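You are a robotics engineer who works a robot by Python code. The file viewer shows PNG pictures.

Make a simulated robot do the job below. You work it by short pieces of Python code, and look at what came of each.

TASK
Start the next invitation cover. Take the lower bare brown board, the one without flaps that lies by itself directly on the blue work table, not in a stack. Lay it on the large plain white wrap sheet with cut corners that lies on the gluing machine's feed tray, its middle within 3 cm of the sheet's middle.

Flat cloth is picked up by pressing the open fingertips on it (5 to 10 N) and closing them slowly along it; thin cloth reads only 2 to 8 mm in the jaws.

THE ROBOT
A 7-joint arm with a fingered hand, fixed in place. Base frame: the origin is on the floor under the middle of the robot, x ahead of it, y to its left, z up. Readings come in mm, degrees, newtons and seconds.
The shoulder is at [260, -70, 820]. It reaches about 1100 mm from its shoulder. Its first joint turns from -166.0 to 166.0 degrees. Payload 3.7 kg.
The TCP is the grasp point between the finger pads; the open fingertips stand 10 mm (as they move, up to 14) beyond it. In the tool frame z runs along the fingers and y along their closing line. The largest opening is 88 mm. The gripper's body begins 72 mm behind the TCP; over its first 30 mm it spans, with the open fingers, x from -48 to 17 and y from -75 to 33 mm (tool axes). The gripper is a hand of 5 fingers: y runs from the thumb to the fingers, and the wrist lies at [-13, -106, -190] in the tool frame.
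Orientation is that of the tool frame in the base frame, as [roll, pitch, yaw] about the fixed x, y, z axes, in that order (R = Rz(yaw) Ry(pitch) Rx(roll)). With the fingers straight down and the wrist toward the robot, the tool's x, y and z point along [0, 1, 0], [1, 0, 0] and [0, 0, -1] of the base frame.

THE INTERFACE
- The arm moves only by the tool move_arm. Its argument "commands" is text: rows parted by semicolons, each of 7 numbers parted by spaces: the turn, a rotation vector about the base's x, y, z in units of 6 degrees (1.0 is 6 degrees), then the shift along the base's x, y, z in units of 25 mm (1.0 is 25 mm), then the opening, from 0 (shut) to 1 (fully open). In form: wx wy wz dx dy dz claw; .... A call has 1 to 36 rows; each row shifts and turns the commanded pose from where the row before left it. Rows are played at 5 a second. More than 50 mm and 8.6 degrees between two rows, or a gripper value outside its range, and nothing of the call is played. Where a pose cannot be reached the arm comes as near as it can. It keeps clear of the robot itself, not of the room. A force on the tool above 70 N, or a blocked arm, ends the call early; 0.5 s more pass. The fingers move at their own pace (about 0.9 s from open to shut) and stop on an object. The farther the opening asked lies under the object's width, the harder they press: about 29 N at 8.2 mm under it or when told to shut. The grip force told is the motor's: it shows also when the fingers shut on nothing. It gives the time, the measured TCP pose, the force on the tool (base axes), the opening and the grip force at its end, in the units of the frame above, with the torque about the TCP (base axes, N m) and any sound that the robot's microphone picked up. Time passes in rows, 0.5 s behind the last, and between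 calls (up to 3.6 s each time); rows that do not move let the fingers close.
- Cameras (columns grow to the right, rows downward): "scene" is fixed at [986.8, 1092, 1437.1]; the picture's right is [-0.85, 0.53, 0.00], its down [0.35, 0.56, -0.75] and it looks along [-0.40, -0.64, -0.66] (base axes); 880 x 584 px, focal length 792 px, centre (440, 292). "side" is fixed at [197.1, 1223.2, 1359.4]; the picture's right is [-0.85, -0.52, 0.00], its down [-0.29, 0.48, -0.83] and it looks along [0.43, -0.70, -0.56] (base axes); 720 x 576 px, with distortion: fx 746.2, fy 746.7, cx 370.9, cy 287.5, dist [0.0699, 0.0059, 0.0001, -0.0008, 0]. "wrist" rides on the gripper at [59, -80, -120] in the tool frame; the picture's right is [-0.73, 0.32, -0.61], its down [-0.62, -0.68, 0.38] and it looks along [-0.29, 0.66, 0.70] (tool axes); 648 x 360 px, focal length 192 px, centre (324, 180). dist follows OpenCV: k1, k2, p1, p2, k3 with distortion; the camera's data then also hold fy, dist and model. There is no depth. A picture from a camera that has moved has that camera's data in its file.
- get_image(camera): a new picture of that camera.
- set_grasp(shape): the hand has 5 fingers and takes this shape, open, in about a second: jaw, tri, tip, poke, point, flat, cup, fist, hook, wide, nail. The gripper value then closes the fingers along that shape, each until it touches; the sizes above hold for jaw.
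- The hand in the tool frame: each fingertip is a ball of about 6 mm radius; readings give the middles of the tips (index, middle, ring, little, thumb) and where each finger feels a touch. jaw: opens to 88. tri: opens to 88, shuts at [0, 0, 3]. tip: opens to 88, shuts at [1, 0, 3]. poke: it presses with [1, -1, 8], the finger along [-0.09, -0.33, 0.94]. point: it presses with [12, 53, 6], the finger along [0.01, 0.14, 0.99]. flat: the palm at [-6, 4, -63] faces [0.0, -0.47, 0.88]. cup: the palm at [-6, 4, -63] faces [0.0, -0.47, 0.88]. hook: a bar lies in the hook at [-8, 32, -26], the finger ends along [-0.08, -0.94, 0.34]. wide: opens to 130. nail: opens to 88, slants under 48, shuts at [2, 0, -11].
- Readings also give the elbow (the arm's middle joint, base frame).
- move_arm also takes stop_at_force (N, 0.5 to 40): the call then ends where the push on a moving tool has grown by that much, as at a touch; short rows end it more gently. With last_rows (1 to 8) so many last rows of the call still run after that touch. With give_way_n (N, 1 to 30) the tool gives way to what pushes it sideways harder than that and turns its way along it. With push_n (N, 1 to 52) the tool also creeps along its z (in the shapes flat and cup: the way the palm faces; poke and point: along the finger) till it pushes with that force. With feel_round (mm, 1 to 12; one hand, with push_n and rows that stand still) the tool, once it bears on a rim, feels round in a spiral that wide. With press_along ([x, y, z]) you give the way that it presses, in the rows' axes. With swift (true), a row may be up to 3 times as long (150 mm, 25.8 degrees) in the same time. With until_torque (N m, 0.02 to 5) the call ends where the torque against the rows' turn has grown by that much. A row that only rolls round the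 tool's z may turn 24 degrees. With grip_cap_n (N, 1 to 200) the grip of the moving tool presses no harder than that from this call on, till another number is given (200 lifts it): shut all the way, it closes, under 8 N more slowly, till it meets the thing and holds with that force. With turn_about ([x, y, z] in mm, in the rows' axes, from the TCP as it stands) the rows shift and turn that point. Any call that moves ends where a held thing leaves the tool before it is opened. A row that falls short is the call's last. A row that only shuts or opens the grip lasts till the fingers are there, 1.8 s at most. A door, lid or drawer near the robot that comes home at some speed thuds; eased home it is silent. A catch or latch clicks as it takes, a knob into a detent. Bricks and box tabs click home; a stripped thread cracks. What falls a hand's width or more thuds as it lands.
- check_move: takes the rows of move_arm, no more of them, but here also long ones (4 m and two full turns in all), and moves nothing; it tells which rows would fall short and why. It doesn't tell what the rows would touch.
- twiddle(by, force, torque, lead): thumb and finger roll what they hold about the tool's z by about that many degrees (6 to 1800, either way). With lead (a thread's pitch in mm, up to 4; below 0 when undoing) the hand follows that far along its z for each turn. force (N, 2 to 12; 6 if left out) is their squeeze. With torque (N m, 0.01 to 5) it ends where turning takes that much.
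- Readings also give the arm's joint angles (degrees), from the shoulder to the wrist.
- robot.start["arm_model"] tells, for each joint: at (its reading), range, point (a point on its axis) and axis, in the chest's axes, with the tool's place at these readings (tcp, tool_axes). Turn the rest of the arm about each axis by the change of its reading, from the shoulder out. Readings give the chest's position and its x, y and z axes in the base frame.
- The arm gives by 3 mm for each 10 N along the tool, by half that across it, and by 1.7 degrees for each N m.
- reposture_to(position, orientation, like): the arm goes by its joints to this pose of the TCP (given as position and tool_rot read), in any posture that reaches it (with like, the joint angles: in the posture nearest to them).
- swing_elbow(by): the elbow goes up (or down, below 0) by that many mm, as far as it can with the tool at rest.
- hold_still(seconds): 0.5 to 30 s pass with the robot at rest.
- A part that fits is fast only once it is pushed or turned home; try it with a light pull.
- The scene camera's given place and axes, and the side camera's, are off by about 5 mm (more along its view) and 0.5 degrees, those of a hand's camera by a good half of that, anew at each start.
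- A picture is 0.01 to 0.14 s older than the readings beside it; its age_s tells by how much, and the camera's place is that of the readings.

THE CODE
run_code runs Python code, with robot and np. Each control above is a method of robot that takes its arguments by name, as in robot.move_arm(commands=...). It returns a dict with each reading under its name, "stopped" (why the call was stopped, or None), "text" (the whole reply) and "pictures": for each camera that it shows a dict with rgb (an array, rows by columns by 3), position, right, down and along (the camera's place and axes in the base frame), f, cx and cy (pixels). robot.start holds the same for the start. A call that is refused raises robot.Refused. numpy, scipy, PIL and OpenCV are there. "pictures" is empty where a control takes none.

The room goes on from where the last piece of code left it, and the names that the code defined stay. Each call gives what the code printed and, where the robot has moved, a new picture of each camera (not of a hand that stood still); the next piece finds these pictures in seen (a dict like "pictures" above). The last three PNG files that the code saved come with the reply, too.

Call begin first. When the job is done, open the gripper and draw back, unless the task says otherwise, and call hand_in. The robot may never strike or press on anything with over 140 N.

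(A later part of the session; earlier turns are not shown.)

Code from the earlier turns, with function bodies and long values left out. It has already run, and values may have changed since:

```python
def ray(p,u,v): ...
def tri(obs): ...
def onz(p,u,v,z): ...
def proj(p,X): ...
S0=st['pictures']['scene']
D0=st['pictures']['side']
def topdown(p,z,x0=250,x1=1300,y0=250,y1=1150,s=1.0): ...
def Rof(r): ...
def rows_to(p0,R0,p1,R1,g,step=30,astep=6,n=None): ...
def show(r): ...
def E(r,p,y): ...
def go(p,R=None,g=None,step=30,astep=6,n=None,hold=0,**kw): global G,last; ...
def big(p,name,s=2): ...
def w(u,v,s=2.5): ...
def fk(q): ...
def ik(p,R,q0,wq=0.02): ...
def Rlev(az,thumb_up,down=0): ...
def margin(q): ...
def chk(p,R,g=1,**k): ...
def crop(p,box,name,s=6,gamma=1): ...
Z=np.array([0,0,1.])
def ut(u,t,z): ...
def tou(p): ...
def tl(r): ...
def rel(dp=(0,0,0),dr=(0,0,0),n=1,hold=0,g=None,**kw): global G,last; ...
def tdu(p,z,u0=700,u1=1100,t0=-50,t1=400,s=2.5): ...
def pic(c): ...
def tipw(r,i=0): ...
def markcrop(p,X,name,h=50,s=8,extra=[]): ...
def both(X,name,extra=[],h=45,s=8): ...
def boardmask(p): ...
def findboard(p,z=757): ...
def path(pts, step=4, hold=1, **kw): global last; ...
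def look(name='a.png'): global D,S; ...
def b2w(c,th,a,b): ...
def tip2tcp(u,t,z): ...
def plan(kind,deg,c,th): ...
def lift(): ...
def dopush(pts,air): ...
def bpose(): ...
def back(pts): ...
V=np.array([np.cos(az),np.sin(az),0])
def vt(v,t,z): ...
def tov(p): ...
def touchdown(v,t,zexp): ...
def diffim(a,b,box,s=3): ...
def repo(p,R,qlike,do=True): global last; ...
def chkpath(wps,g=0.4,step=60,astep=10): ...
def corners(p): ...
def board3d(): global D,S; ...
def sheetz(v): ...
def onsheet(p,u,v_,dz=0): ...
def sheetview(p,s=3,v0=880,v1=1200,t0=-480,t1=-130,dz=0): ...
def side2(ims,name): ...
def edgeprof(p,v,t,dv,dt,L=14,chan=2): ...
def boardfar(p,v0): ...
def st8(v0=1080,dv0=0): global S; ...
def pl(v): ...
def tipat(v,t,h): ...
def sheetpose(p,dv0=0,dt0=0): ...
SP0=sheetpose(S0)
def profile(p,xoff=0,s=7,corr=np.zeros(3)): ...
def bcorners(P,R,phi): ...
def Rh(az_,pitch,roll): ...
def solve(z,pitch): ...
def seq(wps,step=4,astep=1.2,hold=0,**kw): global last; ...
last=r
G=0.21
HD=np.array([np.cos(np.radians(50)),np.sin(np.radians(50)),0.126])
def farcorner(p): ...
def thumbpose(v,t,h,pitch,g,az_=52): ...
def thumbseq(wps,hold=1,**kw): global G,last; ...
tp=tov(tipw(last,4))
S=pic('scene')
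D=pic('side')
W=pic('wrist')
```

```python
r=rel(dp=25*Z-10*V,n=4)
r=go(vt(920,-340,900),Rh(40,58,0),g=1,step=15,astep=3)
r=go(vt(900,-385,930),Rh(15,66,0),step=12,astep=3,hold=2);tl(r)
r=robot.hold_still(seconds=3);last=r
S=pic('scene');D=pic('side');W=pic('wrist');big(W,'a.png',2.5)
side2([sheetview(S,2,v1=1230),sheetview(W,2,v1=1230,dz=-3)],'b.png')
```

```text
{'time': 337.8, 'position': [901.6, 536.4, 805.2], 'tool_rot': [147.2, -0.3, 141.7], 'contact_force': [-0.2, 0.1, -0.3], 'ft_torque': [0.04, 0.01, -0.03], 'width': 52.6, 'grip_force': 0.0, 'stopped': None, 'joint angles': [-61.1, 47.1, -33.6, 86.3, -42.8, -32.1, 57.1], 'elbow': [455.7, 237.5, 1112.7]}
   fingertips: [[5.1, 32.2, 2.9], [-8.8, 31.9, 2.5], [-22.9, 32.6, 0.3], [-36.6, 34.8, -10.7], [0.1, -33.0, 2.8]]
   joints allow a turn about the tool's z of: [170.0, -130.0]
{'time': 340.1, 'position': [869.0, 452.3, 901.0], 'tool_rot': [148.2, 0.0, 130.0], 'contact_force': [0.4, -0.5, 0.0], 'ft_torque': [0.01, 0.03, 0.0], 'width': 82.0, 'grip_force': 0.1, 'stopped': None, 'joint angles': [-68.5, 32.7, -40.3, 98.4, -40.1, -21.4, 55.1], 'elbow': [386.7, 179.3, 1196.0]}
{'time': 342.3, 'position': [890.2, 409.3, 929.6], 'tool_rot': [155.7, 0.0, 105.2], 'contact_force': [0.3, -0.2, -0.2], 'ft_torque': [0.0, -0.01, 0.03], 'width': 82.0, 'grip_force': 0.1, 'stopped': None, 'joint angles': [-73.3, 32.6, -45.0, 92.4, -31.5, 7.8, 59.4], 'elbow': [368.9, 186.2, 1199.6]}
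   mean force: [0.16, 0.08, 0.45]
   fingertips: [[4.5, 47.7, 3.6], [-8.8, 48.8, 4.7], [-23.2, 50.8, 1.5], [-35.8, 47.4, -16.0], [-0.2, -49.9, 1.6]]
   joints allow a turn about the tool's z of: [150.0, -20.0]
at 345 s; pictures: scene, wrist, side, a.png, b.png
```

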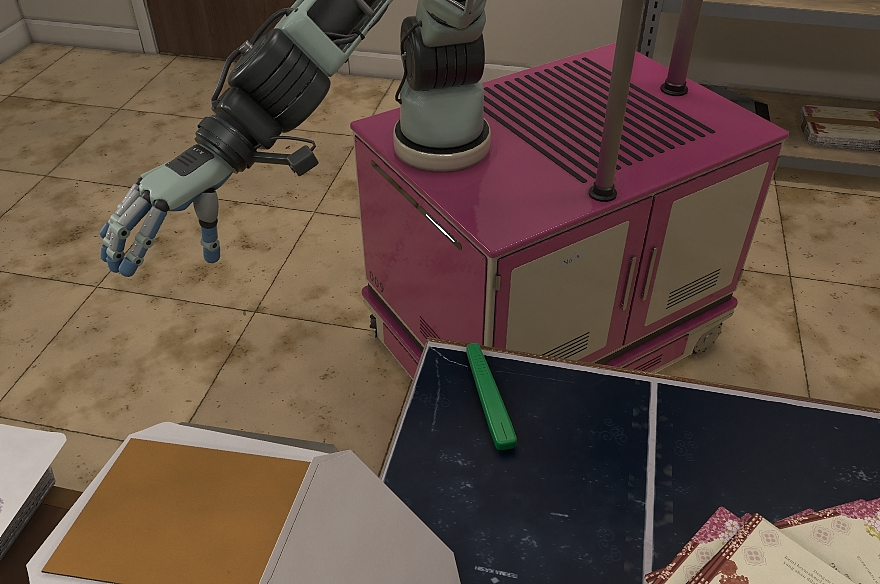

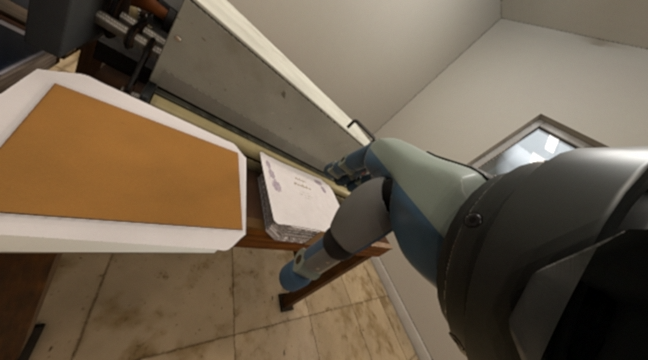

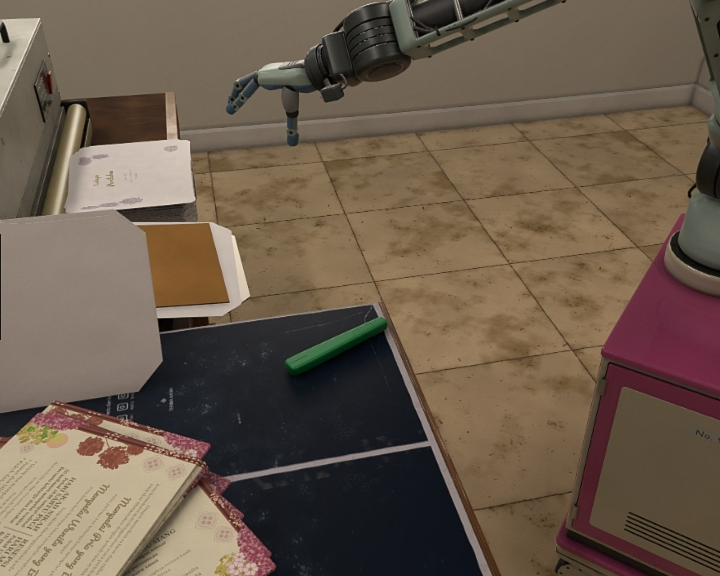

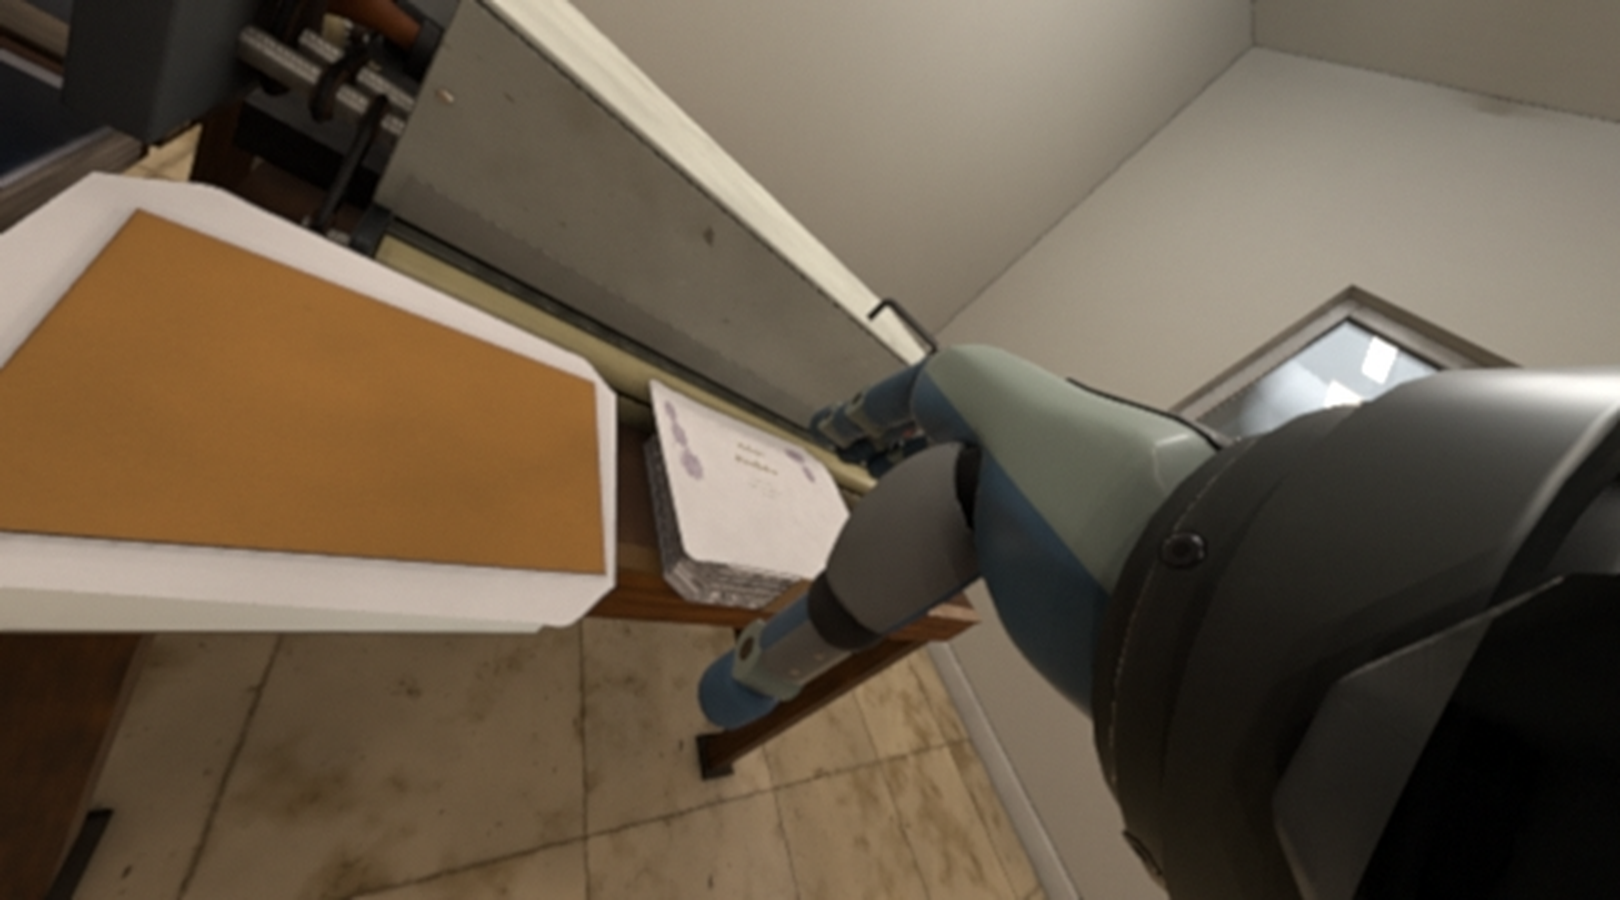

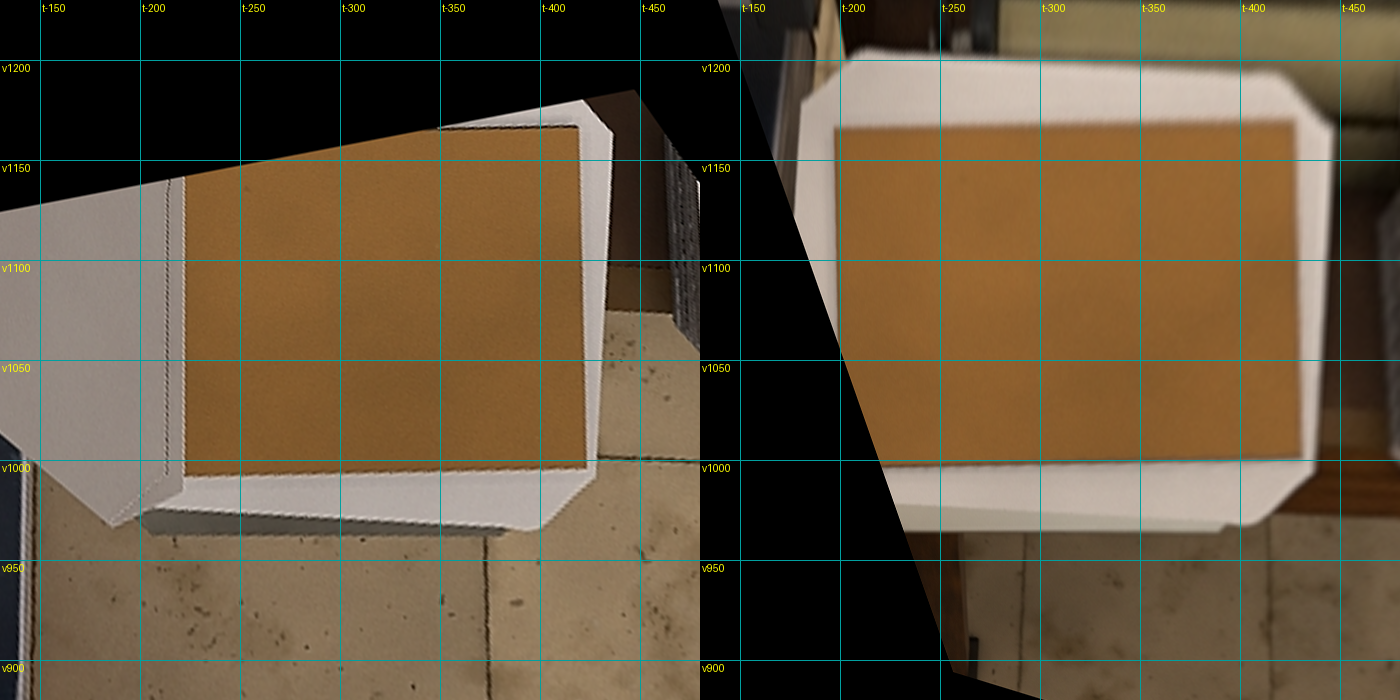

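```python
Sa=S
r=go(vt(790,-360,980),Rh(30,60,0),g=1,step=15,astep=3,hold=2)
r=robot.hold_still(seconds=20);last=r;show(r)
S=pic('scene');D=pic('side')
print(farcorner(Sa),farcorner(S),sheetpose(Sa,16,-5)-SP0,sheetpose(S,16,-5)-SP0)
side2([diffim(S0,S,(0,0,880,584),1),diffim(D0,D,(0,0,720,576),1)],'a.png');diffim(Sa,S,(0,390,420,584)).save('b.png')
```

```text
{'time': 347.6, 'position': [798.4, 344.6, 979.5], 'tool_rot': [150.0, 0.1, 120.1], 'contact_force': [0.7, 0.3, -0.8], 'ft_torque': [0.02, -0.04, 0.01], 'width': 82.0, 'grip_force': 0.1, 'stopped': None, 'joint angles': [-93.0, 18.0, -64.5, 112.4, -38.5, -10.7, 52.8], 'elbow': [288.5, 93.5, 1260.3]}
{'time': 367.6, 'position': [798.5, 344.6, 979.6], 'tool_rot': [150.0, 0.1, 120.0], 'contact_force': [-0.3, 0.6, -0.8], 'ft_torque': [0.01, -0.01, 0.03], 'width': 82.0, 'grip_force': 0.0, 'stopped': None, 'joint angles': [-92.9, 18.0, -64.4, 112.4, -38.6, -10.6, 52.8], 'elbow': [289.8, 93.6, 1258.8]}
[1163.5 -417.2] [1163.5 -417.2] [17.1 -8.4] [17.1 -8.4]
at 368 s; pictures: scene, wrist, side, a.png, b.png
```

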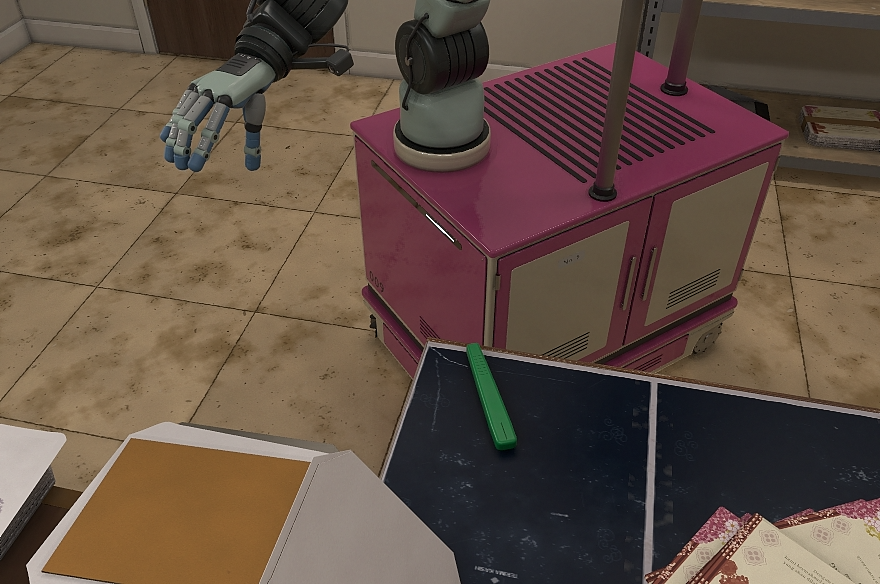

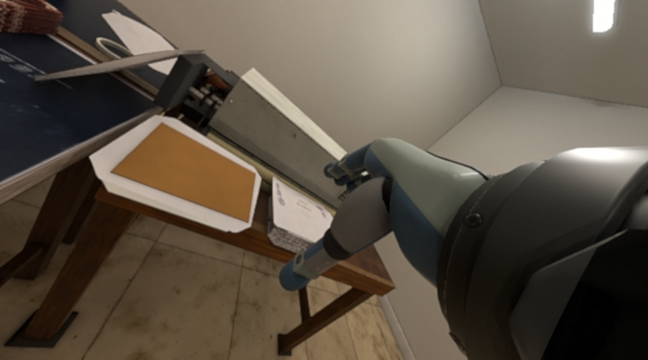

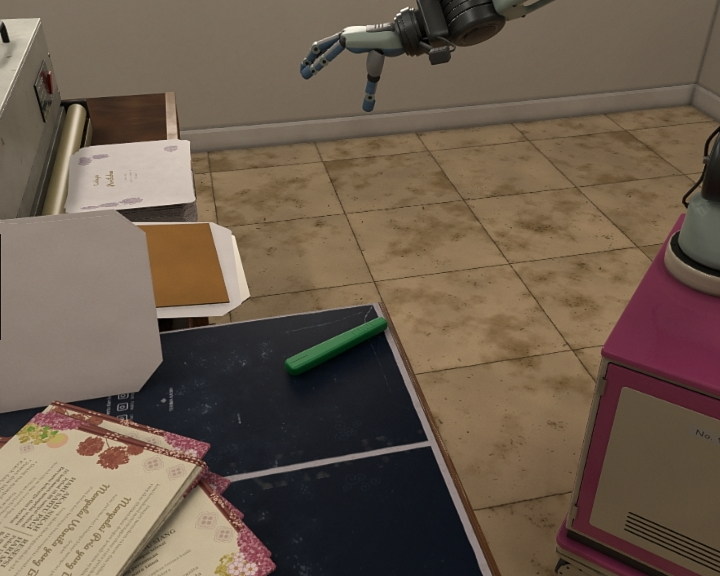

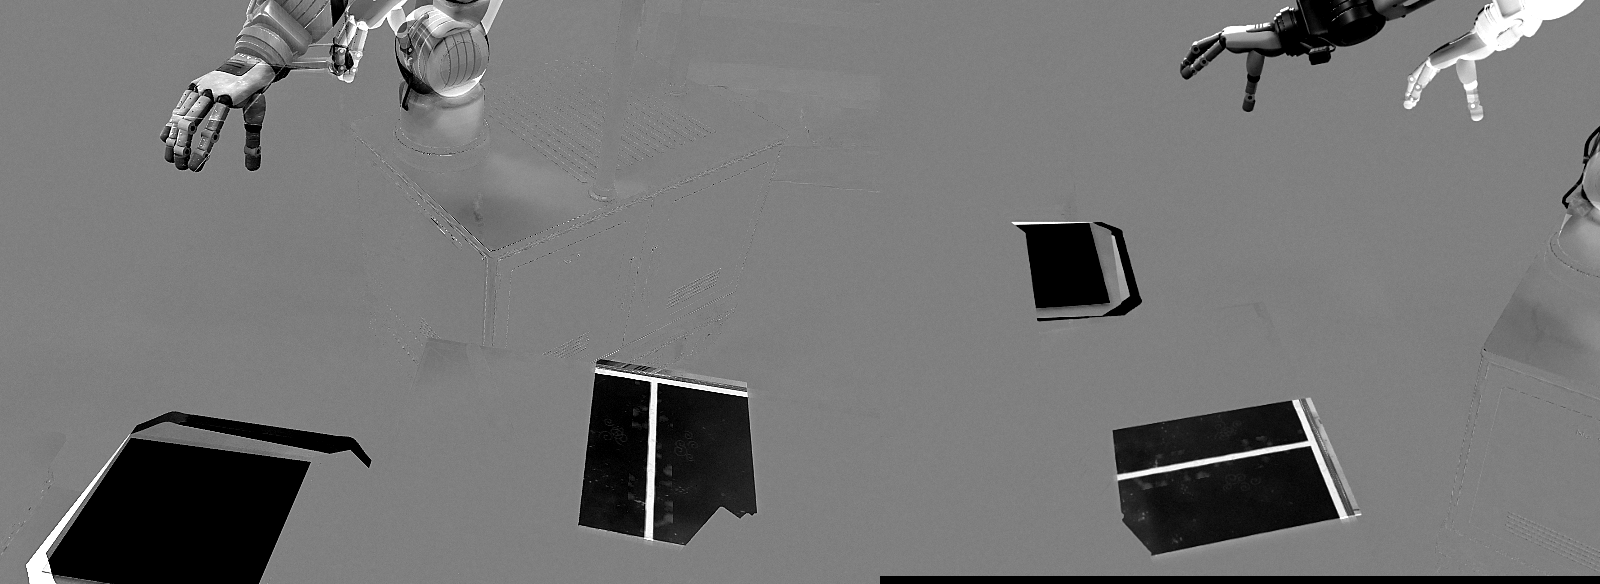

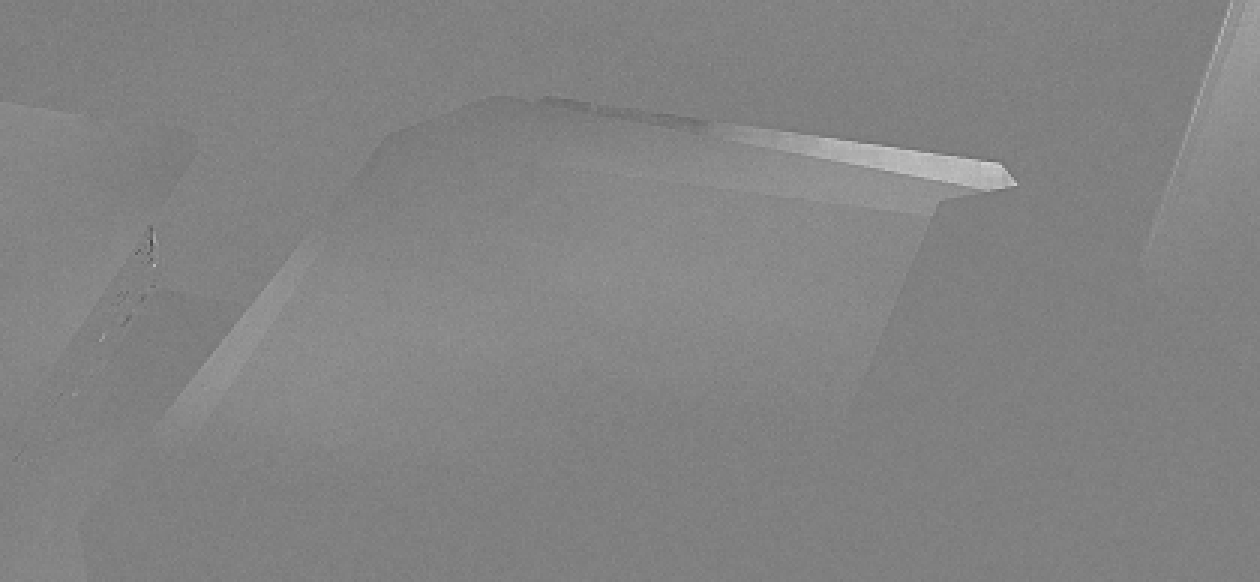

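Request:
hand_in()

```text
Handed in.
```

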